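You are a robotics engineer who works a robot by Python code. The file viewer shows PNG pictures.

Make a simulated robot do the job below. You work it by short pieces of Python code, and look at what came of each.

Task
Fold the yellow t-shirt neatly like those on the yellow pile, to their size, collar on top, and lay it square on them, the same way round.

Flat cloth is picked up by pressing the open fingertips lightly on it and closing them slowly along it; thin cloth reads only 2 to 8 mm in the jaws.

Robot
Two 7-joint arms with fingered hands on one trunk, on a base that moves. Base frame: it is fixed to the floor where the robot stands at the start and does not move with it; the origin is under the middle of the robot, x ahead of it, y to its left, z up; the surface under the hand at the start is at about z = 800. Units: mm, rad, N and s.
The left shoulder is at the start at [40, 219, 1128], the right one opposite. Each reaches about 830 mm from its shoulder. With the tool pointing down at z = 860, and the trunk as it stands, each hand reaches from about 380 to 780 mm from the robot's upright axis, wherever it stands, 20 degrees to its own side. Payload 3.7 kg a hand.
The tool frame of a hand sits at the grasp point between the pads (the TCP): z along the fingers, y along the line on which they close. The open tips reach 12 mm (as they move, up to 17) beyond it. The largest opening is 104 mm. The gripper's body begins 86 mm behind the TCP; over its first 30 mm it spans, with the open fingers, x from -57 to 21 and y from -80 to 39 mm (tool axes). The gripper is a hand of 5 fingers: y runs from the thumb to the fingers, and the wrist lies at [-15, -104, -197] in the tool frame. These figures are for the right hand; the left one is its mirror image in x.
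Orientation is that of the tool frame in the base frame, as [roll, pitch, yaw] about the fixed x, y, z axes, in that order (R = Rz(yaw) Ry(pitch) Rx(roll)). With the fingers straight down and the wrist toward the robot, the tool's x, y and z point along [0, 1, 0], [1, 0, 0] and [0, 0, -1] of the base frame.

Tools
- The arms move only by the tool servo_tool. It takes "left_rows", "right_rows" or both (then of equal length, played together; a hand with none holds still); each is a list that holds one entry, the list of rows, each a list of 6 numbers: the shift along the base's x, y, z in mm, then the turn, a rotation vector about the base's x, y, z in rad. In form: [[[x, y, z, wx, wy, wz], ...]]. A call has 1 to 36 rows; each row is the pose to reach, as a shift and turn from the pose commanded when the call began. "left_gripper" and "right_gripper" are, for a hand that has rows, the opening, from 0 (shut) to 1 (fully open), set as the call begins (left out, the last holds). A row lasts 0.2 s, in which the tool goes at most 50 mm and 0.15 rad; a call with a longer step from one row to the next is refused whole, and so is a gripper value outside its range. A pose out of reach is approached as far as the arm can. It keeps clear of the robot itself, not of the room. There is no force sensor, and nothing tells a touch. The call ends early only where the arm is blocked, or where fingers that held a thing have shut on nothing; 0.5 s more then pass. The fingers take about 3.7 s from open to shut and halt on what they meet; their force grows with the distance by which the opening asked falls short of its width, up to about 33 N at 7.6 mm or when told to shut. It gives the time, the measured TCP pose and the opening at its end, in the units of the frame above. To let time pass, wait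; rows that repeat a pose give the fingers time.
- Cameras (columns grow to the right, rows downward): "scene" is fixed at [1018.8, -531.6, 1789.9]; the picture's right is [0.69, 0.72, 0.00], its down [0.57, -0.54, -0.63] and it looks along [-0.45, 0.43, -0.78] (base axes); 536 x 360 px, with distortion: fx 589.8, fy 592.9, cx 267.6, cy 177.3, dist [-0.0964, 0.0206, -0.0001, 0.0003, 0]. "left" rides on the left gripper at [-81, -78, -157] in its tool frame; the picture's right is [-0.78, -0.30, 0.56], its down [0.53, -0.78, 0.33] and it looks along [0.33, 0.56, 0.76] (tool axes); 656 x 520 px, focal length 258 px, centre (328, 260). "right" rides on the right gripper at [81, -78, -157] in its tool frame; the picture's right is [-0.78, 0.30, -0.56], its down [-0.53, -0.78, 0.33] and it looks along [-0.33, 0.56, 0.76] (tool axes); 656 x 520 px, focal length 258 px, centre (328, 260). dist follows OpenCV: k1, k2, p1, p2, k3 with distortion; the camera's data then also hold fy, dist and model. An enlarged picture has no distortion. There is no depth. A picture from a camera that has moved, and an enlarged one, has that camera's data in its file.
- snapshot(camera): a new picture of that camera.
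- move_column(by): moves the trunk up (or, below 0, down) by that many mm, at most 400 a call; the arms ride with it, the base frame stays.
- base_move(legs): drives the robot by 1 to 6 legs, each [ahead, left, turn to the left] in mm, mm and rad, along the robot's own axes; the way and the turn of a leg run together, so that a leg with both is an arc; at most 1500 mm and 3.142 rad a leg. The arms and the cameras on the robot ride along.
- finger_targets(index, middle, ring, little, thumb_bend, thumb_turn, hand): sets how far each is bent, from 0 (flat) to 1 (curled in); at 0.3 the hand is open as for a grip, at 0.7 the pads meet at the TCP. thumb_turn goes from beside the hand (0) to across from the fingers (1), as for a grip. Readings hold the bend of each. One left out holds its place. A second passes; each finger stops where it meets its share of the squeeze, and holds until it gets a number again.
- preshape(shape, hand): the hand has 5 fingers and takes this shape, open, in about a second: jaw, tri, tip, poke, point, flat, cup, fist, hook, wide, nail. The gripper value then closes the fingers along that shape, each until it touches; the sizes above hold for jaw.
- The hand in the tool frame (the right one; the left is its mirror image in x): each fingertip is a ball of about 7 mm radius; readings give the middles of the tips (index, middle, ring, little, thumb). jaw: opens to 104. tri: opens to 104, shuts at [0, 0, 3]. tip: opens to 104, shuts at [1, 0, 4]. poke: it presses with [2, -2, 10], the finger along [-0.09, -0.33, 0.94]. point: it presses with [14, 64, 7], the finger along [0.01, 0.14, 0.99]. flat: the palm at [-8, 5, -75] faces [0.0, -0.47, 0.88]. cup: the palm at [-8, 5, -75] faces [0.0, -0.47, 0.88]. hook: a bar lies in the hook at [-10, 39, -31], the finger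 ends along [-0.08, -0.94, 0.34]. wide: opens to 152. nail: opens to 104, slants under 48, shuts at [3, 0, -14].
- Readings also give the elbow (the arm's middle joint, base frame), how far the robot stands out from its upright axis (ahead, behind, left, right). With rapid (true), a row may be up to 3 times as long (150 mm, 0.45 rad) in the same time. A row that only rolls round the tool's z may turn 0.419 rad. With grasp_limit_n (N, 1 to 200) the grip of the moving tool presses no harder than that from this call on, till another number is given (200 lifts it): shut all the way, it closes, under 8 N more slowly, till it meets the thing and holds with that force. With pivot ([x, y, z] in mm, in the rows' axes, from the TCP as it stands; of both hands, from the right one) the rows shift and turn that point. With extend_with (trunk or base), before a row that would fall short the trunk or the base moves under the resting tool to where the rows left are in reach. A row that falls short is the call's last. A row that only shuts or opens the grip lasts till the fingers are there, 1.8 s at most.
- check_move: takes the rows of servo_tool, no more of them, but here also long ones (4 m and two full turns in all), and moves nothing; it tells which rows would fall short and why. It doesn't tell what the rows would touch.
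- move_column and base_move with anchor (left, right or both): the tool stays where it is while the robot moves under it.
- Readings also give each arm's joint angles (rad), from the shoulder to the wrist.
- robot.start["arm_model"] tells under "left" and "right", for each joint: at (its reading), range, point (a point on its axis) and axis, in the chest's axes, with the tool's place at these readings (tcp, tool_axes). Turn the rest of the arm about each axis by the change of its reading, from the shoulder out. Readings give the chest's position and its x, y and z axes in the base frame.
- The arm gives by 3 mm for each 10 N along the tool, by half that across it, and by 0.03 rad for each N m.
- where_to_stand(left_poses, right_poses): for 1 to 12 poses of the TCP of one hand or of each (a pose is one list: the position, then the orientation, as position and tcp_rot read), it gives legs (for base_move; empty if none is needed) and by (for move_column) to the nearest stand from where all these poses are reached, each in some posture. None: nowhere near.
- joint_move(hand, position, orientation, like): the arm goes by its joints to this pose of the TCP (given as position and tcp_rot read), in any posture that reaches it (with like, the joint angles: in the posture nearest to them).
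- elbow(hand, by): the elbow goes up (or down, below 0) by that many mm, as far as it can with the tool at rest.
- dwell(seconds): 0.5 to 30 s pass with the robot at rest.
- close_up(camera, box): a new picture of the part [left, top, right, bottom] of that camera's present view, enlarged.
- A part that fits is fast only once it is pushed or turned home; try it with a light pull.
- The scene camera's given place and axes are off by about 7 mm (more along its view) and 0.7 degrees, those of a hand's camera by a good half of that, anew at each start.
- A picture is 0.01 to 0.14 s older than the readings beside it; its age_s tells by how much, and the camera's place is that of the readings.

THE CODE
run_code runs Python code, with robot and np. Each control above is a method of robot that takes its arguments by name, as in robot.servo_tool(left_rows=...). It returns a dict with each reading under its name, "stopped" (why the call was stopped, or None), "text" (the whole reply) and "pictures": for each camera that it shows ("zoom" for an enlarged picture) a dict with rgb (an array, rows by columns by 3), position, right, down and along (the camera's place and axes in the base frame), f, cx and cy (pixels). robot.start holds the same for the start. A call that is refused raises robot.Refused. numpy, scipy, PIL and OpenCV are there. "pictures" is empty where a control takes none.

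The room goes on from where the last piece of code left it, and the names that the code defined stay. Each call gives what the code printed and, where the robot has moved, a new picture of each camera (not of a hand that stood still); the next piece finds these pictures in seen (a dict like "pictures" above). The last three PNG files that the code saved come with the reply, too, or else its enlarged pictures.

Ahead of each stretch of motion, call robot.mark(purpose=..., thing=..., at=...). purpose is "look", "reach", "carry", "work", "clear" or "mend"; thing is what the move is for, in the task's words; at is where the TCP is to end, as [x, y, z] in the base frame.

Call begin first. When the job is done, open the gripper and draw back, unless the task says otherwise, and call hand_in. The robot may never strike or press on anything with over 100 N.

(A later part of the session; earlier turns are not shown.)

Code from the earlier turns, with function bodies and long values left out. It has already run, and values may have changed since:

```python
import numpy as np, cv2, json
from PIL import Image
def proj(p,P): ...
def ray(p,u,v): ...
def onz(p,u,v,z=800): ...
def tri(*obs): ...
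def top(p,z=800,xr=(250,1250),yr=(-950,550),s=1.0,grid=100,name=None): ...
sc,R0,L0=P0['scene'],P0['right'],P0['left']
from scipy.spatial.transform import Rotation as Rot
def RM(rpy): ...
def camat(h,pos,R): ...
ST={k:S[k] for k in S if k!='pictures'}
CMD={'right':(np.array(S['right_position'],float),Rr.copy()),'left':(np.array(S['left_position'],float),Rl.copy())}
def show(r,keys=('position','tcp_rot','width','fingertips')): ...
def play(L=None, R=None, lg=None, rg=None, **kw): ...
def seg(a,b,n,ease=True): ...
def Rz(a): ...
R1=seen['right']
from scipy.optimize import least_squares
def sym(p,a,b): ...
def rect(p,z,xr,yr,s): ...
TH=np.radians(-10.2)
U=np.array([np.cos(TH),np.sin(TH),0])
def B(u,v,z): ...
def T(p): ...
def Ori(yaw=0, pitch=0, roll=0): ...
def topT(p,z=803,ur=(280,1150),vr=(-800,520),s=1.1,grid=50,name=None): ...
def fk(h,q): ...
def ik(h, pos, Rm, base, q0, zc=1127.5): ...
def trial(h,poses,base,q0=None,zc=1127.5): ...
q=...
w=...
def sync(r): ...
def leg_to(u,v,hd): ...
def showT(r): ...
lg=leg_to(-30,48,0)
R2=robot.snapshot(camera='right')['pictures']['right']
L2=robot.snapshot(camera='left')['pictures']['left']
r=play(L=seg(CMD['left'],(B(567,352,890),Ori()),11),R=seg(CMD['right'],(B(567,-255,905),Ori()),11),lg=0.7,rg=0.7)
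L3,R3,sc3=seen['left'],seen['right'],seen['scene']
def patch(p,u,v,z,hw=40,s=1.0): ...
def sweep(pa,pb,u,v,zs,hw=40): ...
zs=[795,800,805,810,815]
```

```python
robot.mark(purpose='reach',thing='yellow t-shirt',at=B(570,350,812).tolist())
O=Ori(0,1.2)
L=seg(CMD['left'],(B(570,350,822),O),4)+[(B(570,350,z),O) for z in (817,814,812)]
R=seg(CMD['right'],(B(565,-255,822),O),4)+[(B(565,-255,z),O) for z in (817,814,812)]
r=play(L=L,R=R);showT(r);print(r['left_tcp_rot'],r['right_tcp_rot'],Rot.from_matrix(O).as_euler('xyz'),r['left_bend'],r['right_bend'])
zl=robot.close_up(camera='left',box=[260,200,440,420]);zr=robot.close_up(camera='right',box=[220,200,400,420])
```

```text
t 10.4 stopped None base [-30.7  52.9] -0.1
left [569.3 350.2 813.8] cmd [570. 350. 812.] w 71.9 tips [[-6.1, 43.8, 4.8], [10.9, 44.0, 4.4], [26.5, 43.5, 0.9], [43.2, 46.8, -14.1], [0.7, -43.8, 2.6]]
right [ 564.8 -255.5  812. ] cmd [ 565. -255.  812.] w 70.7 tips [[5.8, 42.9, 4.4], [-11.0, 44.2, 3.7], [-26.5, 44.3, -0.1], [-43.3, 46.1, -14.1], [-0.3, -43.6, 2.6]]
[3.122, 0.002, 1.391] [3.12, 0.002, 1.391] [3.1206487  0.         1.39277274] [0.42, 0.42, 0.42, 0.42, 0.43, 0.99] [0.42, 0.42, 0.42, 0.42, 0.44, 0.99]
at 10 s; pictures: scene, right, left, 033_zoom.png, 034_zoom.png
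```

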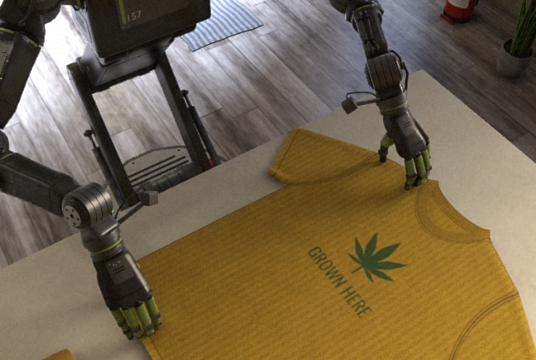

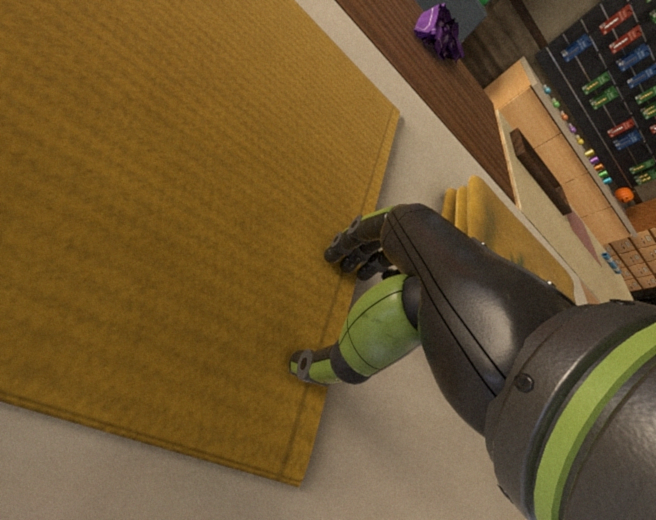

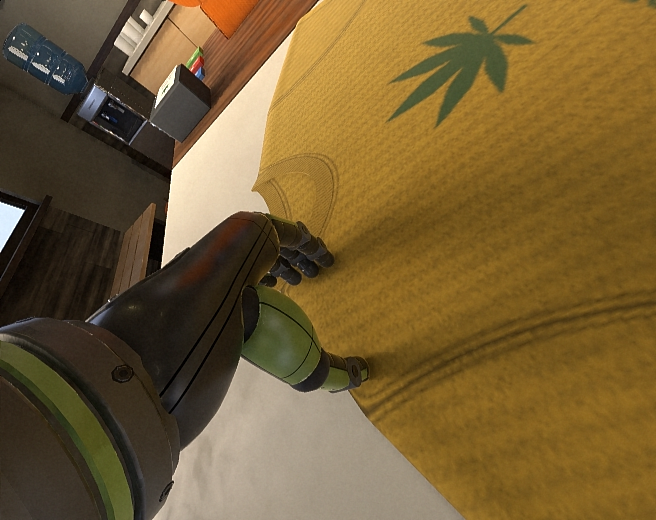

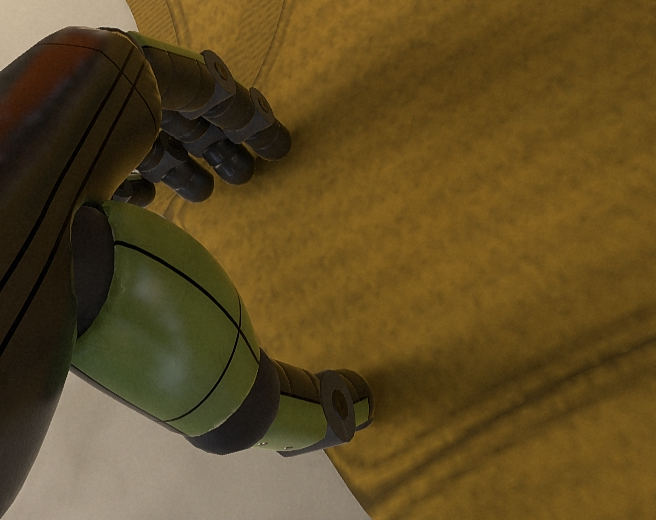

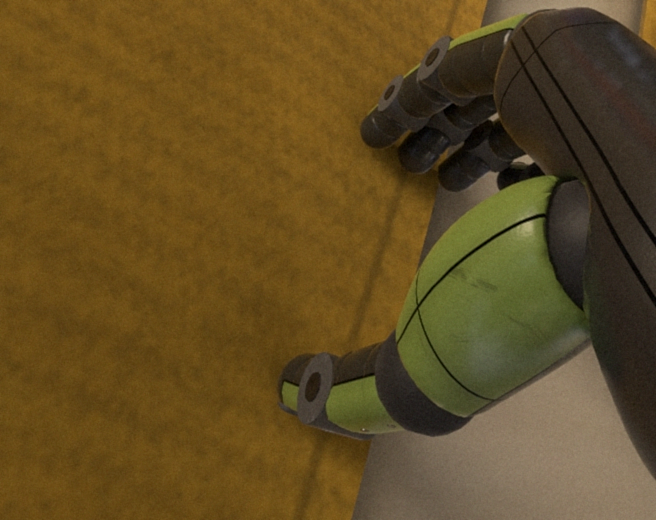

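```python
R4=seen['right'];L4=seen['left']
print(sweep(R3,R4,465,-265,[795,798,801,804,807,810],22))
print(sweep(R3,R4,935,-265,[795,798,801,804,807,810],30))
r=play(R=[(B(565,-255,809),O)]);showT(r);print(r['right_tcp_rot'])
```

```text
[(795.0, 1.7, 8.0, 0.91), (798.0, 3.3, -0.3, 0.88), (801.0, 4.2, 0.1, 0.86), (804.0, 5.1, 0.4, 0.83), (807.0, 5.9, 0.9, 0.8), (810.0, 6.9, 1.4, 0.78)]
[(795.0, 1.8, -2.7, 0.96), (798.0, -1.3, -2.0, 0.98), (801.0, -4.4, -1.3, 0.98), (804.0, -7.5, -0.6, 0.98), (807.0, -8.0, 0.1, 0.97), (810.0, -8.0, 0.9, 0.91)]
t 11.2 stopped None base [-30.6  52.9] -0.1
left [568.9 350.3 813.7] cmd [570. 350. 812.] w 72.2 tips [[-6.1, 43.8, 4.8], [10.9, 44.0, 4.4], [26.5, 43.5, 0.9], [43.2, 46.8, -14.1], [0.7, -43.8, 2.6]]
right [ 565.4 -255.2  811.9] cmd [ 565. -255.  809.] w 74.4 tips [[5.8, 42.9, 4.4], [-11.0, 44.2, 3.7], [-26.5, 44.3, -0.1], [-43.3, 46.1, -14.1], [0.3, -44.9, 3.2]]
[3.12, 0.0, 1.39]
at 11 s; pictures: scene, right
```

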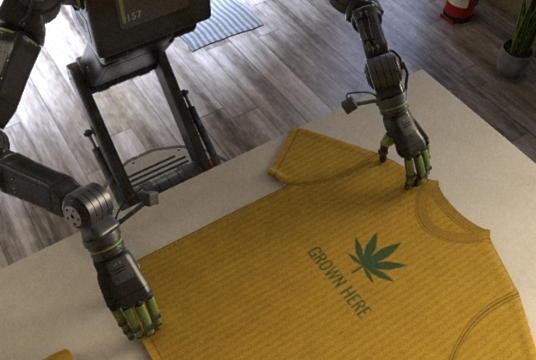

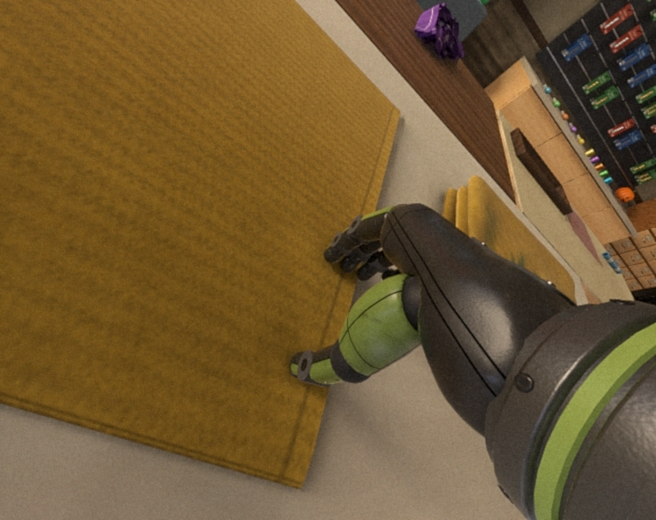

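```python
robot.mark(purpose='work',thing='yellow t-shirt',at=B(570,350,812).tolist())
r=play(L=[(B(570,350,811.7),O)]*13,R=[(B(565,-255,809.8),O)]*13,lg=0,rg=0);showT(r)
zl=robot.close_up(camera='left',box=[240,200,440,400]);zr=robot.close_up(camera='right',box=[220,200,420,400])
```

```text
t 16.9 stopped None base [-30.7  52.9] -0.1
left [569.3 349.6 814. ] cmd [570.  350.  811.7] w 0.0 tips [[-6.0, -1.0, 1.7], [11.1, -2.7, 2.7], [27.1, -1.4, -0.3], [43.5, 1.6, -11.7], [-0.9, -17.2, 2.5]]
right [ 565.  -254.5  812. ] cmd [ 565.  -255.   809.8] w 0.0 tips [[5.9, 3.0, 3.6], [-11.4, 1.9, 3.9], [-26.8, 0.4, 0.7], [-41.1, 2.3, -11.6], [-0.2, -10.5, 2.6]]
at 17 s; pictures: scene, right, left, 039_zoom.png, 040_zoom.png
```

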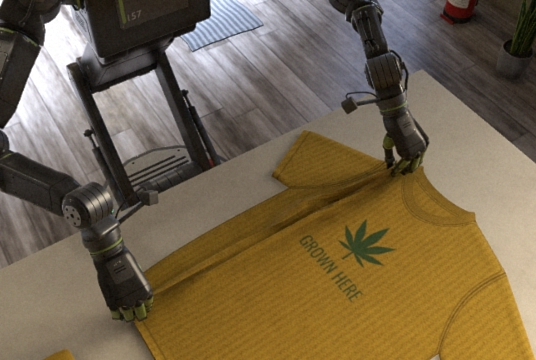

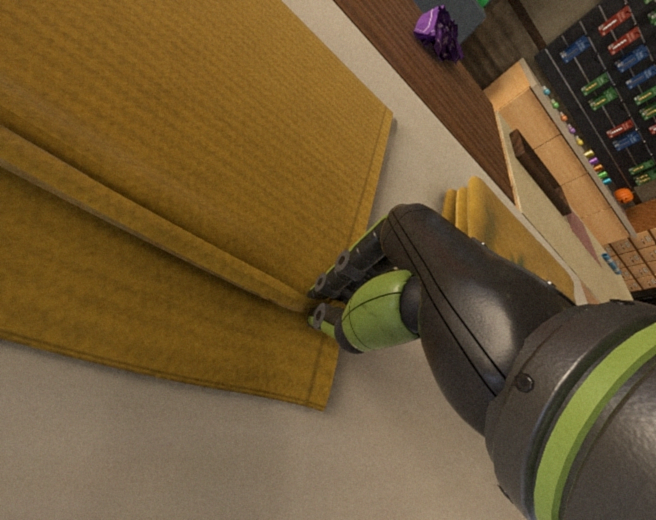

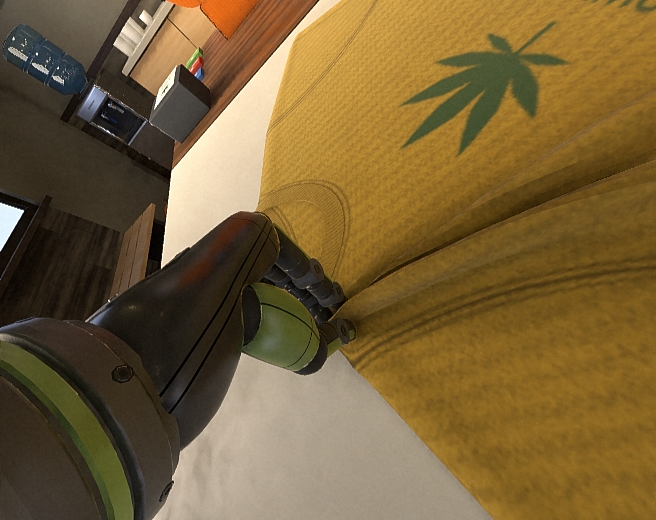

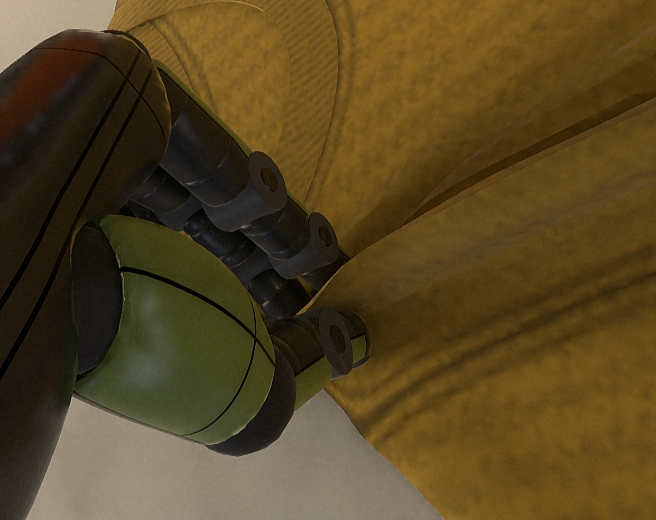

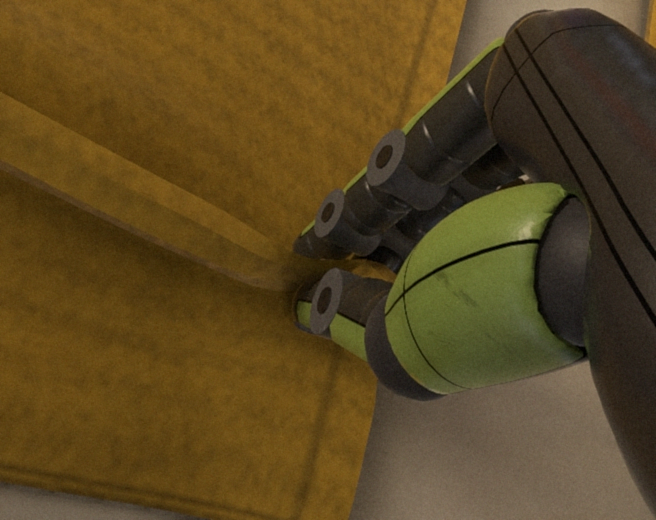

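```python
robot.mark(purpose='work',thing='yellow t-shirt',at=B(567,350,960).tolist())
zsq=[818,828,845,868,895,922,945,960]
r=play(L=[(B(568,351,z),O) for z in zsq],R=[(B(566,-256,z),O) for z in zsq]);showT(r)
zl=robot.close_up(camera='left',box=[240,200,440,400]);zr=robot.close_up(camera='right',box=[220,200,420,400])
zs_=robot.close_up(camera='scene',box=[60,60,500,360])
```

```text
t 19.4 stopped None base [-30.7  52.9] -0.1
left [567.1 351.3 960.5] cmd [568. 351. 960.] w 0.0 tips [[-6.3, 0.4, 2.7], [11.4, -2.0, 3.4], [27.1, -1.4, -0.3], [43.5, 1.6, -11.7], [-0.9, -17.2, 2.5]]
right [ 565.7 -255.8  959.1] cmd [ 566. -256.  960.] w 0.0 tips [[5.9, 3.0, 3.6], [-11.4, 1.9, 3.9], [-26.8, 0.4, 0.7], [-41.1, 2.3, -11.6], [-0.2, -10.5, 2.6]]
at 20 s; pictures: scene, right, left, 043_zoom.png, 044_zoom.png, 045_zoom.png
```

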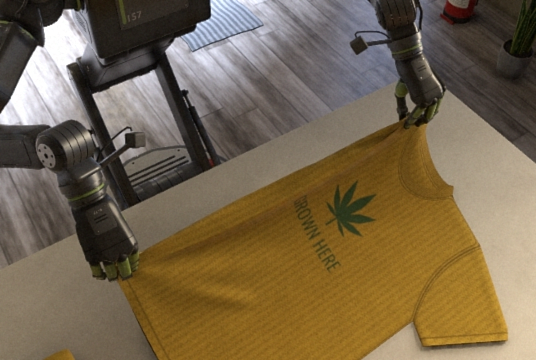

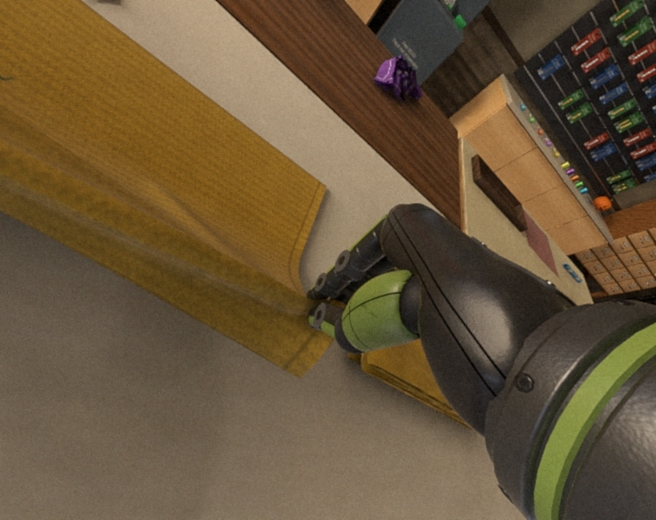

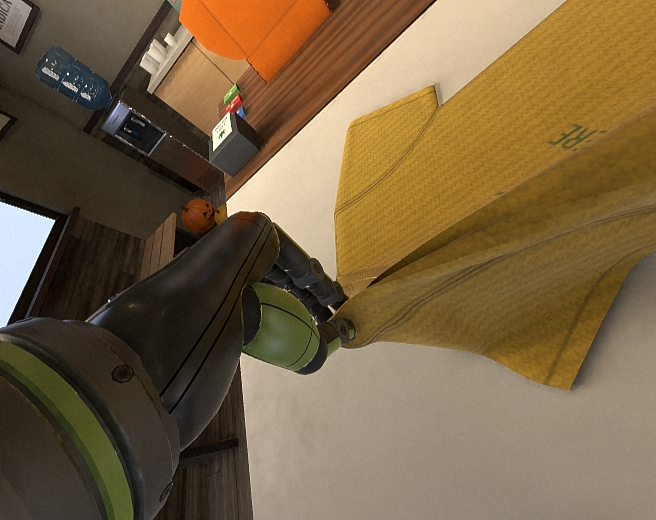

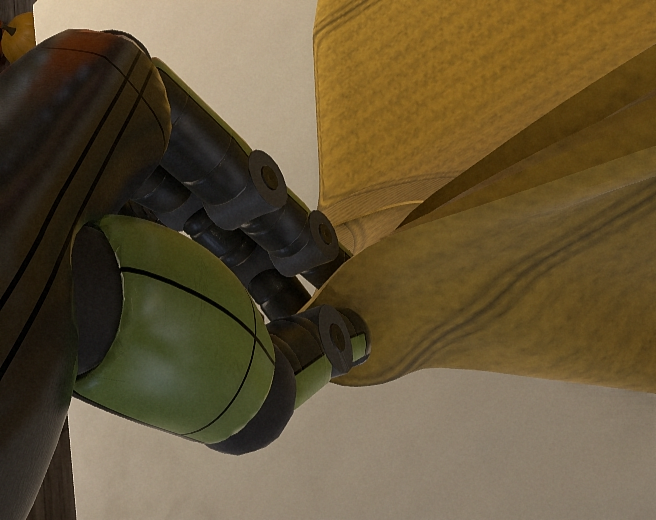

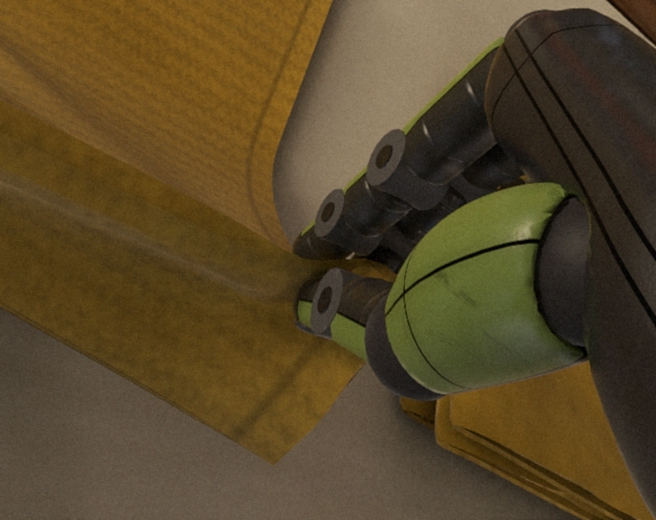

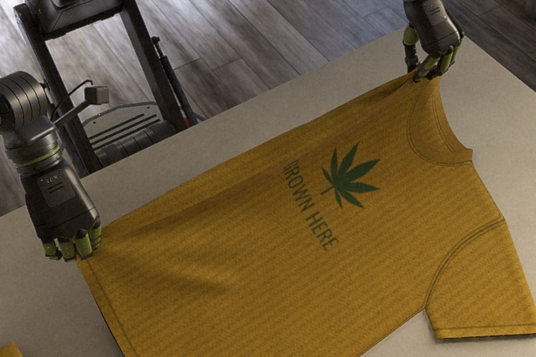

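```python
from scipy.interpolate import PchipInterpolator,CubicSpline
def spl(W,n,ease=0.5):
    # W: rows of waypoints (first three columns are position); returns n rows spaced along the way
    W=np.array(W,float);d=np.r_[0,np.cumsum(np.linalg.norm(np.diff(W[:,:3],axis=0),axis=1)+1e-3)]
    f=CubicSpline(d/d[-1],W,bc_type='natural') if len(W)>2 else (lambda t:W[0]+(W[1]-W[0])*np.asarray(t)[...,None])
    t=np.arange(1,n+1)/n;t=(1-ease)*t+ease*(3*t*t-2*t**3)
    return f(t)
def poses(A): return [(B(*a[:3]),Ori(*a[3:6])) for a in A]
def rows_of(h,Tj):
    p0,R0_=CMD[h];return [[[*map(float,np.array(p)-p0),*map(float,Rot.from_matrix(M@R0_.T).as_rotvec())] for p,M in Tj]]
def chk(L=None,R=None):
    a={}
    if L is not None:a['left_rows']=rows_of('left',L)
    if R is not None:a['right_rows']=rows_of('right',R)
    t=robot.check_move(**a)['text'];print(t[:700]);return t.startswith('every row is in reach')
def both(A,vl,vr):
    return poses([[a[0],vl,a[2],0,a[4],0] for a in A]),poses([[a[0],vr,a[2],0,a[4],0] for a in A])
A=spl([[567,0,960,0,1.2,0],[545,0,1120,0,12,0],[480,0,1270,0,28,0],[390,0,1325,0,38,0],[300,0,1320,0,38,0]],18)
L,R=both(A,351,-256)
if chk(L,R):
    robot.mark(purpose='work',thing='yellow t-shirt',at=B(300,351,1320).tolist())
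    r=play(L=L,R=R);showT(r)
```

```text
every row is in reach
left fingertips at the last pose, as now bent (base frame): [[357.0, 287.0, 1318.0], [359.0, 305.0, 1317.0], [361.0, 320.0, 1320.0], [358.0, 336.0, 1331.0], [344.0, 294.0, 1309.0]]
right fingertips at the last pose, as now bent (base frame): [[255.0, -300.0, 1318.0], [251.0, -317.0, 1318.0], [245.0, -332.0, 1319.0], [236.0, -346.0, 1330.0], [243.0, -304.0, 1311.0]]
t 23.8 stopped None base [-30.7  52.9] -0.1
left [ 298.8  351.3 1320.4] cmd [ 300.  351. 1320.] w 0.0 tips [[-6.3, 2.2, 4.4], [11.6, -1.4, 3.8], [27.1, -1.4, -0.3], [43.5, 1.6, -11.7], [-1.8, -16.1, 2.3]]
right [ 299.7 -256.2 1319.8] cmd [ 300. -256. 1320.] w 0.0 tips [[5.9, 3.0, 3.6], [-11.4, 1.9, 3.9], [-26.8, 0.4, 0.7], [-41.1, 2.3, -11.6], [-0.3, -10.3, 3.8]]
at 24 s; pictures: scene, right, left
```

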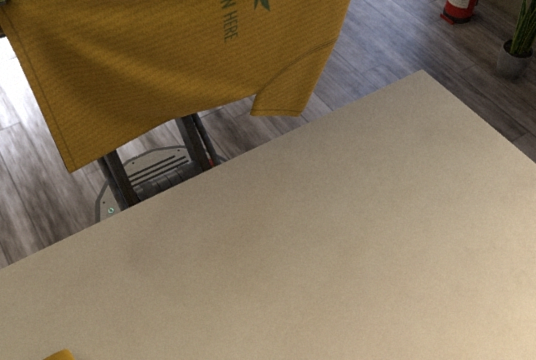

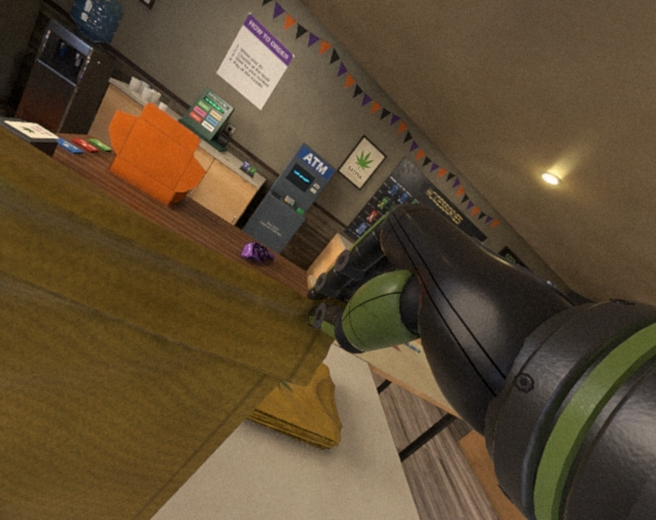

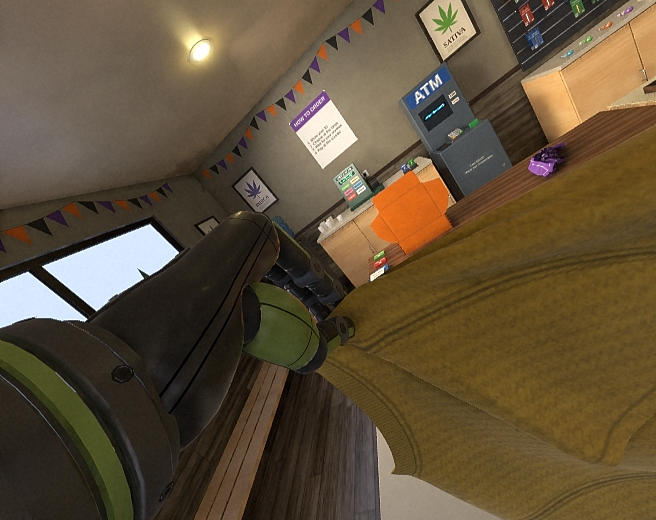

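```python
sc5=seen['scene'];L5=seen['left'];R5=seen['right']
# scene camera correction from points measured with the hand cameras
pts=[(B(708,237,804),proj(zs,[748,92,802])),]
def raycorr():
    src=[np.array([748,92,802.]),np.array([725,-30,802.]),np.array([405,-377,800.]),np.array([487,25,800.]),np.array([704,276,800.]),np.array([853,248,800.]),np.array([563,240,800.]),np.array([975,167,800.])]
    dst=[B(706,238,804),B(706,114,804),B(462,-278,802),B(463,130,802),B(631,412,802),B(784,411,802),B(500,356,802),B(915,350,802)]
    uv=np.array([proj(sc,s) for s in src])
    def mk(x,p=sc):
        Q=Rot.from_rotvec(x[3:]).as_matrix();q=dict(p);q['position']=p['position']+x[:3]
        for k in('right','down','along'):q[k]=Q@p[k]
        return q
    s=least_squares(lambda x:np.r_[(proj(mk(x),np.array(dst))-uv).ravel()/1.0,x[:3]/7,x[3:]/0.012],np.zeros(6))
    print(s.x.round(4),s.fun.round(1))
    return lambda p:mk(s.x,p)
fixsc=raycorr()
def onu(p,a,b,u):
    d=ray(p,a,b);return T(p['position']+d*(u-p['position']@U)/(d@U)).round()
q=fixsc(sc5)
for n,px in (('hem corner',(68,171)),('armpit',(254,96)),('sleeve low',(250,115)),('sleeve tip',(301,116)),('mid side',(160,124))):
    print(n,onu(q,*px,300),onu(q,*px,330),onu(q,*px,270))
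zs_=robot.close_up(camera='scene',box=[0,0,380,250])
time_=robot.snapshot(camera='left')['pictures']['left']
Image.fromarray(time_['rgb']).resize((1312,1040),Image.LANCZOS).save('a.png')
Image.fromarray(zs_['pictures']['zoom']['rgb']).resize((1072,706),Image.LANCZOS).save('b.png')
```

```text
Traceback (most recent call last):
  File "code19", line 4, in <module>
    pts=[(B(708,237,804),proj(zs,[748,92,802])),]
                         ~~~~^^^^^^^^^^^^^^^^^
  File "code2", line 4, in proj
    P=np.asarray(P,float); d=P-p['position']
                               ~^^^^^^^^^^^^
TypeError: list indices must be integers or slices, not str
at 24 s; pictures: none, as the robot has not moved
```

```python
def raycorr():
    src=[np.array([748,92,802.]),np.array([725,-30,802.]),np.array([405,-377,800.]),np.array([487,25,800.]),np.array([704,276,800.]),np.array([853,248,800.]),np.array([563,240,800.]),np.array([975,167,800.])]
    dst=[B(706,238,804),B(706,114,804),B(462,-278,802),B(463,130,802),B(631,412,802),B(784,411,802),B(500,356,802),B(915,350,802)]
    uv=np.array([proj(sc,s) for s in src])
    def mk(x,p=sc):
        Q=Rot.from_rotvec(x[3:]).as_matrix();q=dict(p);q['position']=p['position']+x[:3]
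        for k in('right','down','along'):q[k]=Q@p[k]
        return q
    s=least_squares(lambda x:np.r_[(proj(mk(x),np.array(dst))-uv).ravel()/1.0,x[:3]/7,x[3:]/0.012],np.zeros(6))
    print(s.x.round(4),s.fun.round(1))
    return lambda p:mk(s.x,p)
fixsc=raycorr()
def onu(p,a,b,u):
    d=ray(p,a,b);return T(p['position']+d*(u-p['position']@U)/(d@U)).round()
q=fixsc(sc5)
for n,px in (('hem corner',(68,171)),('armpit',(254,96)),('sleeve low',(250,115)),('sleeve tip',(301,116)),('mid side',(160,124))):
    print(n,onu(q,*px,300),onu(q,*px,330),onu(q,*px,270))
zs_=robot.close_up(camera='scene',box=[0,0,380,250])
Image.fromarray(L5['rgb']).resize((1312,1040),Image.LANCZOS).save('a.png')
Image.fromarray(zs_['pictures']['zoom']['rgb']).resize((1072,706),Image.LANCZOS).save('b.png')
```

```text
[-6.78860e+00  7.71570e+00 -1.69591e+01  1.53000e-02  5.10000e-03
 -7.00000e-04] [-0.9 -0.4 -0.8 -0.3  1.4  1.1  0.4 -0.9 -0.5  0.2  0.6  0.5  1.1 -0.3
 -1.2 -0.  -1.   1.1 -2.4  1.3  0.4 -0.1]
hem corner [ 300. -255.  936.] [ 330. -258.  968.] [ 270. -252.  904.]
armpit [300. 158. 915.] [330. 139. 947.] [270. 176. 882.]
sleeve low [300. 147. 864.] [330. 128. 899.] [270. 165. 830.]
sleeve tip [300. 289. 785.] [330. 265. 823.] [270. 312. 748.]
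mid side [300. -60. 951.] [330. -71. 982.] [270. -50. 920.]
at 27 s; pictures: a.png, b.png
```

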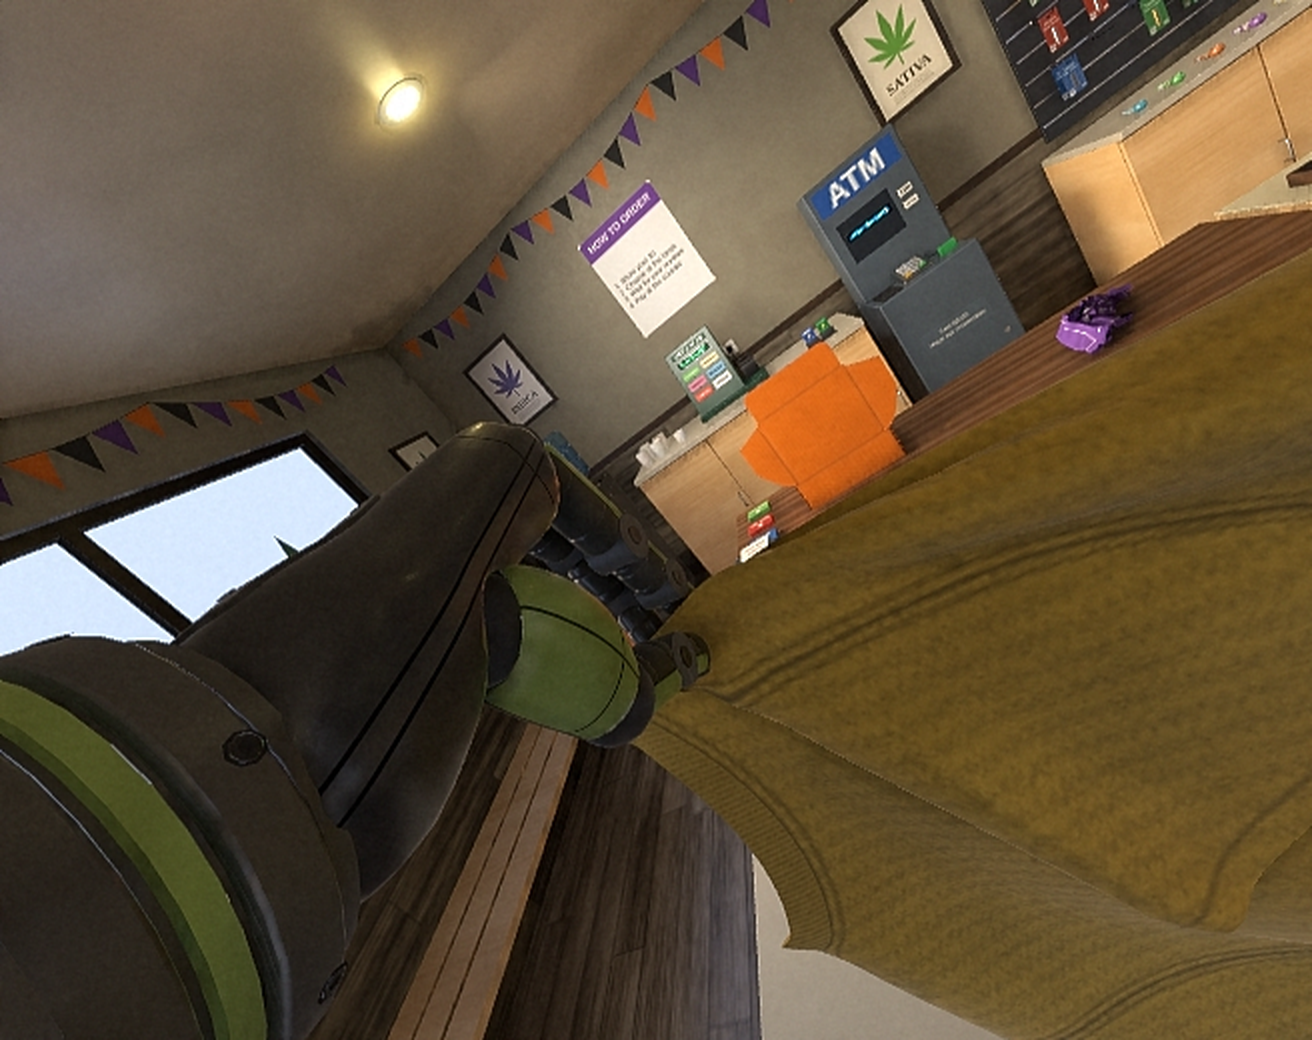

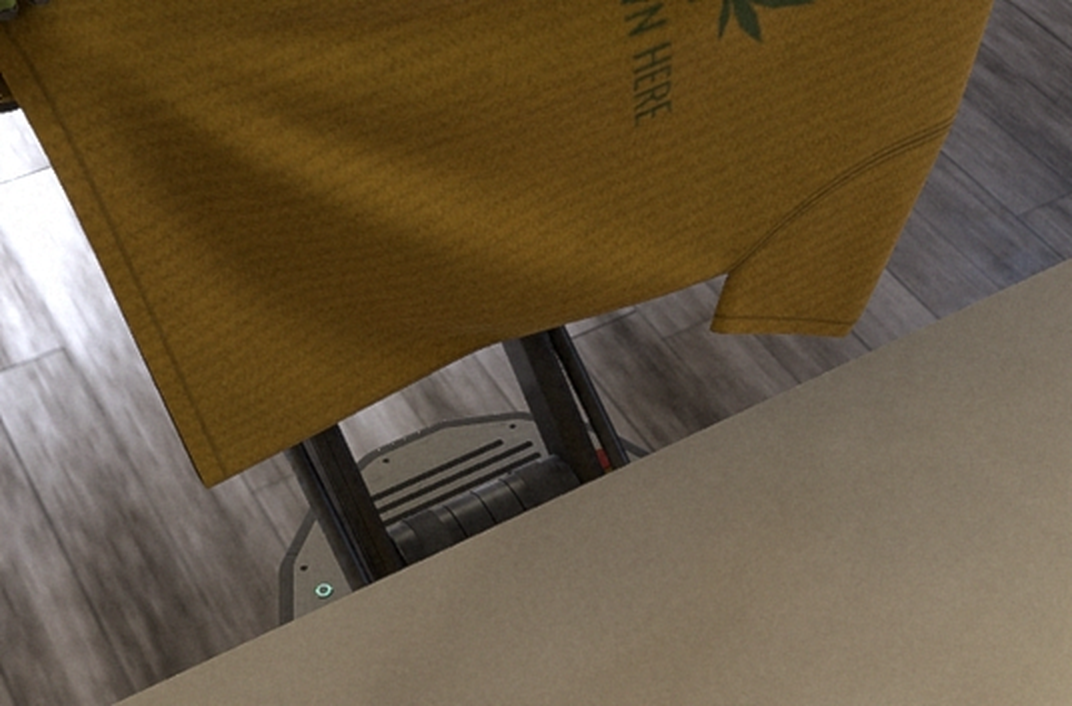

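```python
A=spl([[300,0,1320,0,38,0],[280,0,1280,0,30,0],[288,0,1200,0,17,0],[335,0,1125,0,8,0],[430,0,1060,0,3,0]],13)
print(A[:,[0,2,4]].round())
L,R=both(A,351,-256)
if chk(L,R):
    robot.mark(purpose='work',thing='yellow t-shirt',at=B(430,351,1060).tolist())
    r=play(L=L,R=R);showT(r)
```

```text
[[ 292. 1307.   35.]
 [ 283. 1288.   32.]
 [ 277. 1265.   27.]
 [ 278. 1238.   23.]
 [ 285. 1208.   18.]
 [ 298. 1178.   14.]
 [ 314. 1151.   11.]
 [ 333. 1127.    8.]
 [ 355. 1107.    6.]
 [ 377. 1091.    5.]
 [ 398. 1078.    4.]
 [ 416. 1068.    3.]
 [ 430. 1060.    3.]]
every row is in reach
left fingertips at the last pose, as now bent (base frame): [[485.0, 263.0, 1057.0], [486.0, 282.0, 1057.0], [488.0, 297.0, 1061.0], [493.0, 312.0, 1073.0], [468.0, 271.0, 1058.0]]
right fingertips at the last pose, as now bent (base frame): [[381.0, -323.0, 1056.0], [377.0, -340.0, 1056.0], [373.0, -355.0, 1059.0], [371.0, -370.0, 1072.0], [368.0, -327.0, 1056.0]]
t 30.5 stopped None base [-30.7  52.9] -0.1
left [ 429.1  351.8 1061.1] cmd [ 430.  351. 1060.] w 0.0 tips [[-5.2, 1.0, 3.6], [11.6, -1.4, 3.8], [27.1, -1.4, -0.3], [43.5, 1.6, -11.7], [-1.8, -16.1, 2.3]]
right [ 429.2 -256.4 1059.6] cmd [ 430. -256. 1060.] w 0.0 tips [[5.9, 3.0, 3.6], [-11.4, 1.9, 3.9], [-26.8, 0.4, 0.7], [-41.1, 2.3, -11.6], [-1.0, -10.2, 3.6]]
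at 31 s; pictures: scene, right, left
```

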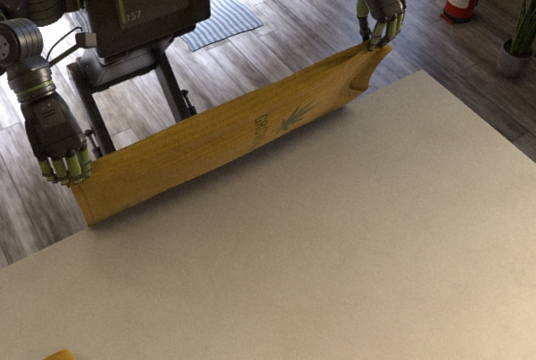

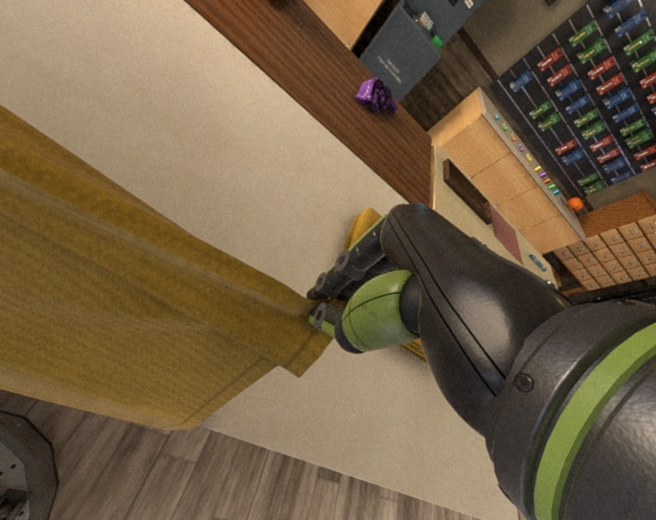

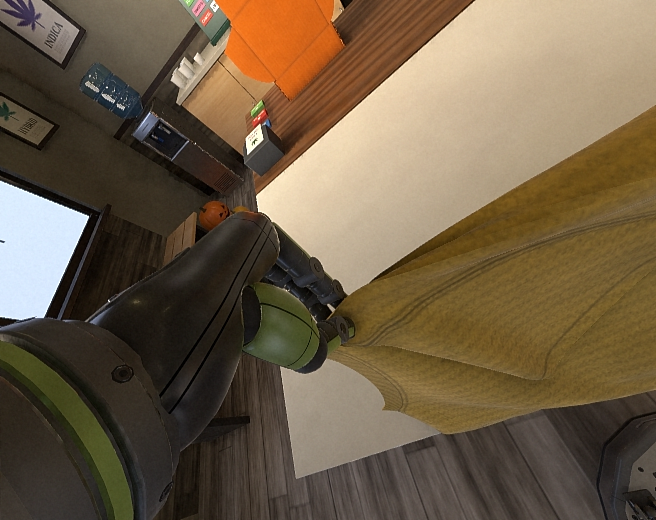

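```python
print(T(onz(seen['right'],45,435,200)),T(onz(seen['left'],605,440,200)))
robot.mark(purpose='work',thing='yellow t-shirt',at=B(580,351,1060).tolist())
r=robot.base_move(legs=[leg_to(122,53,0)]);sync(r);showT(r);print(r['text'][-300:])
```

```text
[211.37968268 -79.13468262 200.        ] [209.05758317 189.14241785 200.        ]
t 33.2 stopped None base [124.4  45. ] 0.1
left [ 581.9  353.5 1060. ] cmd [ 581.9  353.5 1060. ] w 0.0 tips [[-5.2, 1.0, 3.6], [11.6, -1.4, 3.8], [27.1, -1.4, -0.3], [43.5, 1.6, -11.7], [-1.8, -16.1, 2.3]]
right [ 585.  -254.2 1059.3] cmd [ 585.  -254.2 1059.3] w 0.0 tips [[5.9, 3.0, 3.6], [-11.4, 1.9, 3.9], [-26.8, 0.4, 0.7], [-41.1, 2.3, -11.6], [-1.0, -10.2, 3.6]]
-2.358]
right_elbow: [201.2, -507.0, 1125.9]
trunk travel left (down, up): [-365.0, 106.0]
robot x, y, heading: [130.4, 22.3, -0.176]
stands out: [500.0, 360.0, 590.0, 590.0]
chest position: [133.9, 26.0, 1127.2]
chest axes: [[0.9847, -0.1741, -0.0017], [0.1741, 0.9847, 0.0], [0.0017, -0.0003, 1.0]]
at 33 s; pictures: scene, right, left
```

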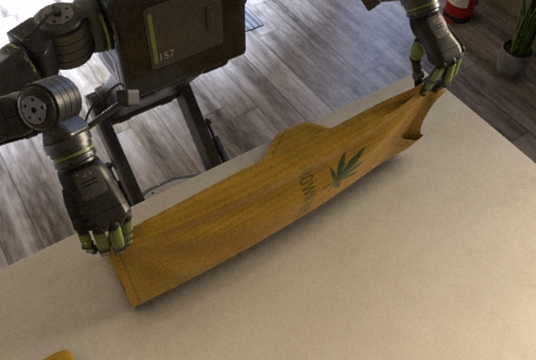

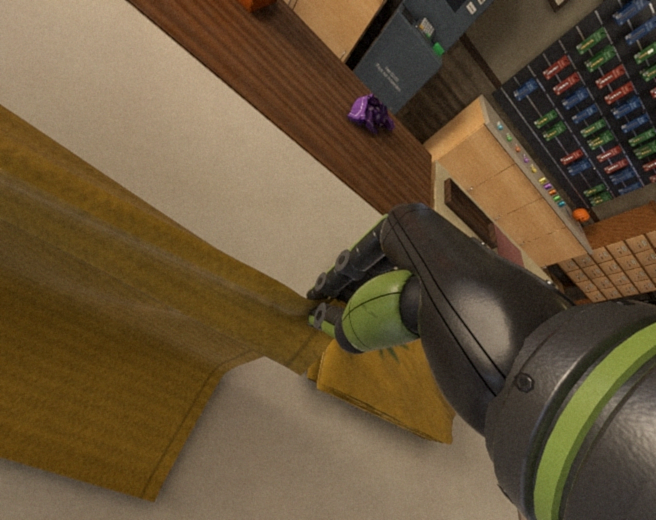

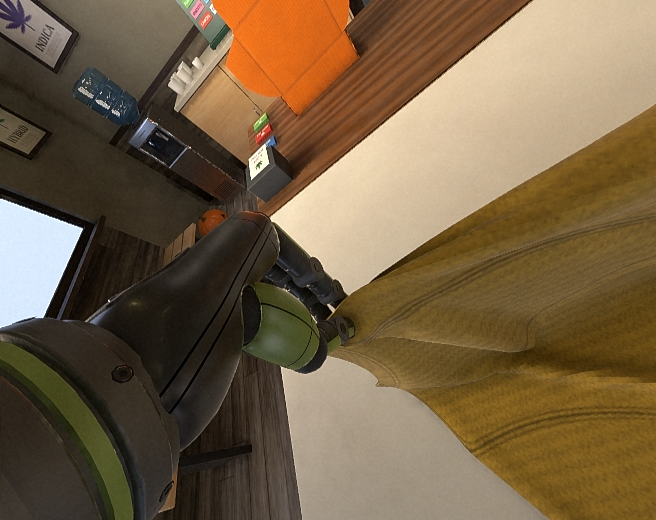

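```python
print('hem corner',T(onz(seen['right'],156,500,802)))
A=spl([[583,0,1060,0,3,0],[690,0,965,0,0,0],[775,0,880,0,-4,0],[818,0,828,0,-6,0]],12)
L,R=both(A,354,-255)
if chk(L,R):
    robot.mark(purpose='work',thing='yellow t-shirt',at=B(818,354,828).tolist())
    r=play(L=L,R=R);showT(r)
    q=fixsc(robot.snapshot(camera='scene')['pictures']['scene']);topT(q,z=804,ur=(280,1000),vr=(-450,520),s=1.3,name='a.png')
```

```text
hem corner [ 416.81086005 -262.33251346  802.        ]
every row is in reach
left fingertips at the last pose, as now bent (base frame): [[867.0, 197.0, 824.0], [868.0, 215.0, 824.0], [871.0, 230.0, 828.0], [878.0, 245.0, 840.0], [851.0, 204.0, 828.0]]
right fingertips at the last pose, as now bent (base frame): [[763.0, -390.0, 824.0], [759.0, -407.0, 824.0], [755.0, -422.0, 827.0], [755.0, -438.0, 840.0], [749.0, -395.0, 826.0]]
t 37.6 stopped None base [124.3  45.1] 0.1
left [817.6 354.2 828.9] cmd [818. 354. 828.] w 0.0 tips [[-5.2, 1.0, 3.6], [11.6, -1.4, 3.8], [27.1, -1.4, -0.3], [43.5, 1.6, -11.7], [-1.8, -16.1, 2.3]]
right [ 817.6 -255.2  828.3] cmd [ 818. -255.  828.] w 0.0 tips [[5.9, 3.0, 3.6], [-10.7, 1.6, 5.1], [-26.8, 0.4, 0.7], [-41.1, 2.3, -11.6], [-1.0, -10.2, 3.6]]
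at 38 s; pictures: scene, right, left, a.png
```

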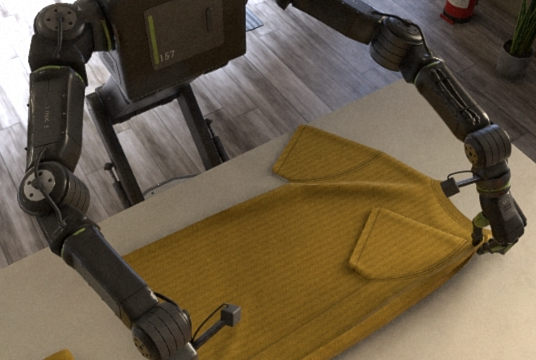

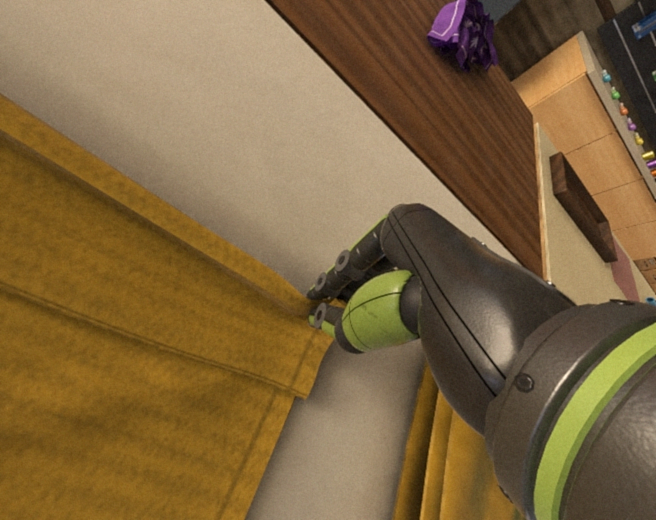

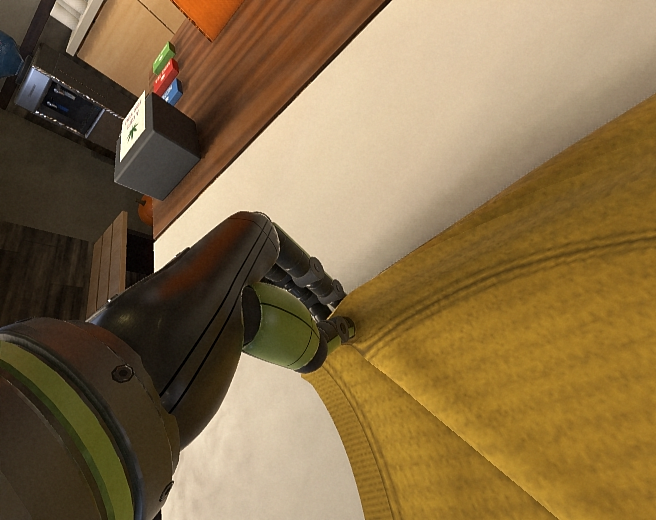

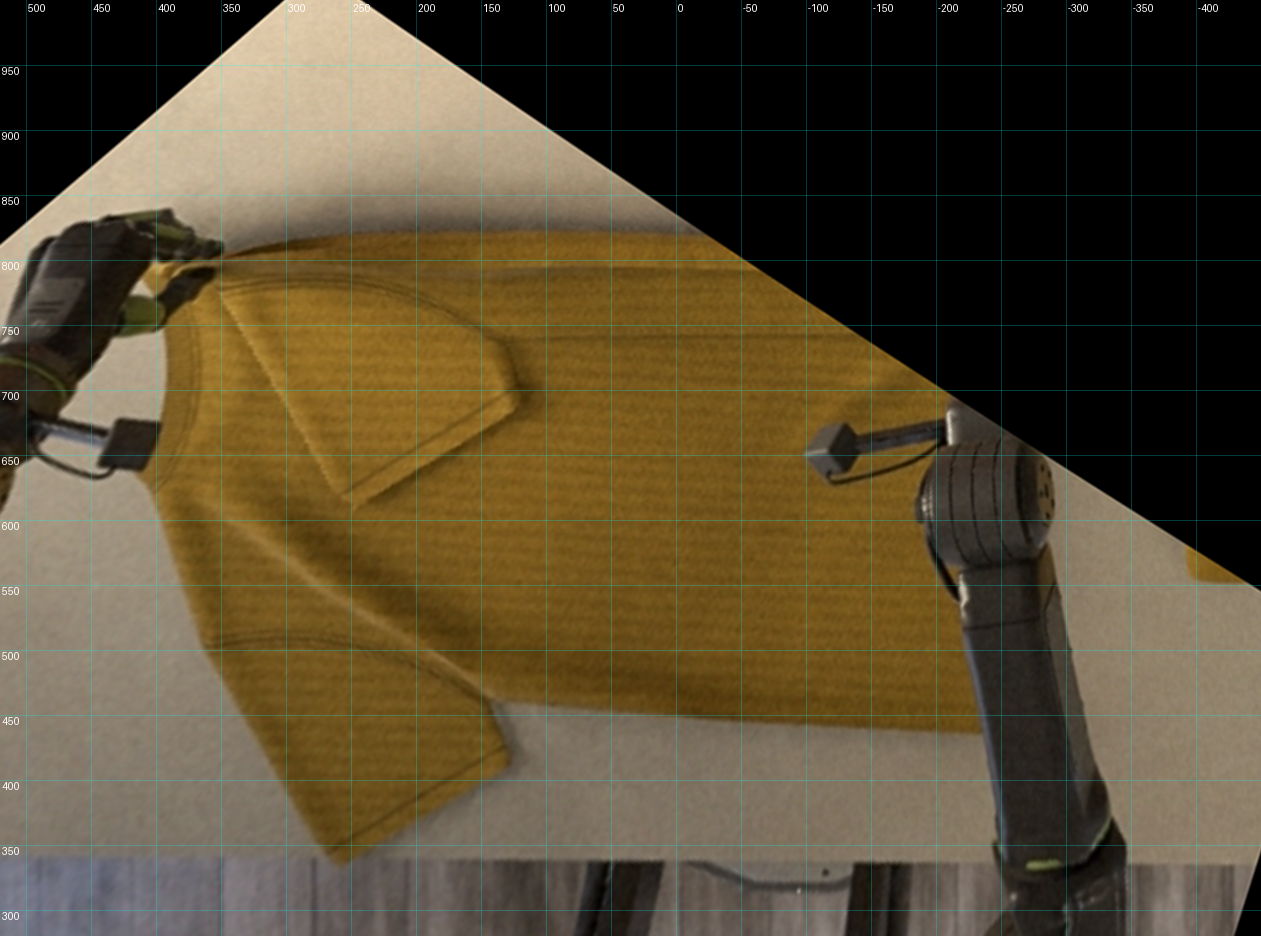

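```python
R6,L6,sc6=seen['right'],seen['left'],fixsc(seen['scene'])
for z in (804,810,816): print(z,'flap corner',T(onz(R6,306,399,z)).round(),'flap edge left',T(onz(R6,0,287,z)).round(),'crease',T(onz(R6,0,95,z)).round(),T(onz(R6,200,225,z)).round(),'hem',T(onz(R6,250,515,z)).round())
topT(R6,z=809,ur=(600,950),vr=(-400,100),s=2.2,name='a.png');topT(L6,z=809,ur=(600,950),vr=(50,480),s=2.2,name='b.png')
z_=robot.close_up(camera='scene',box=[250,110,536,340])['pictures']['zoom'];Image.fromarray(z_['rgb']).resize((z_['rgb'].shape[1]*2,z_['rgb'].shape[0]*2),Image.LANCZOS).save('c.png')
```

```text
804 flap corner [ 758. -279.  804.] flap edge left [ 748. -100.  804.] crease [832. -33. 804.] [ 829. -152.  804.] hem [ 690. -271.  804.]
810 flap corner [ 758. -276.  810.] flap edge left [ 749. -103.  810.] crease [830. -38. 810.] [ 827. -153.  810.] hem [ 692. -268.  810.]
816 flap corner [ 758. -273.  816.] flap edge left [ 749. -105.  816.] crease [827. -42. 816.] [ 825. -153.  816.] hem [ 694. -265.  816.]
at 38 s; pictures: a.png, b.png, c.png
```

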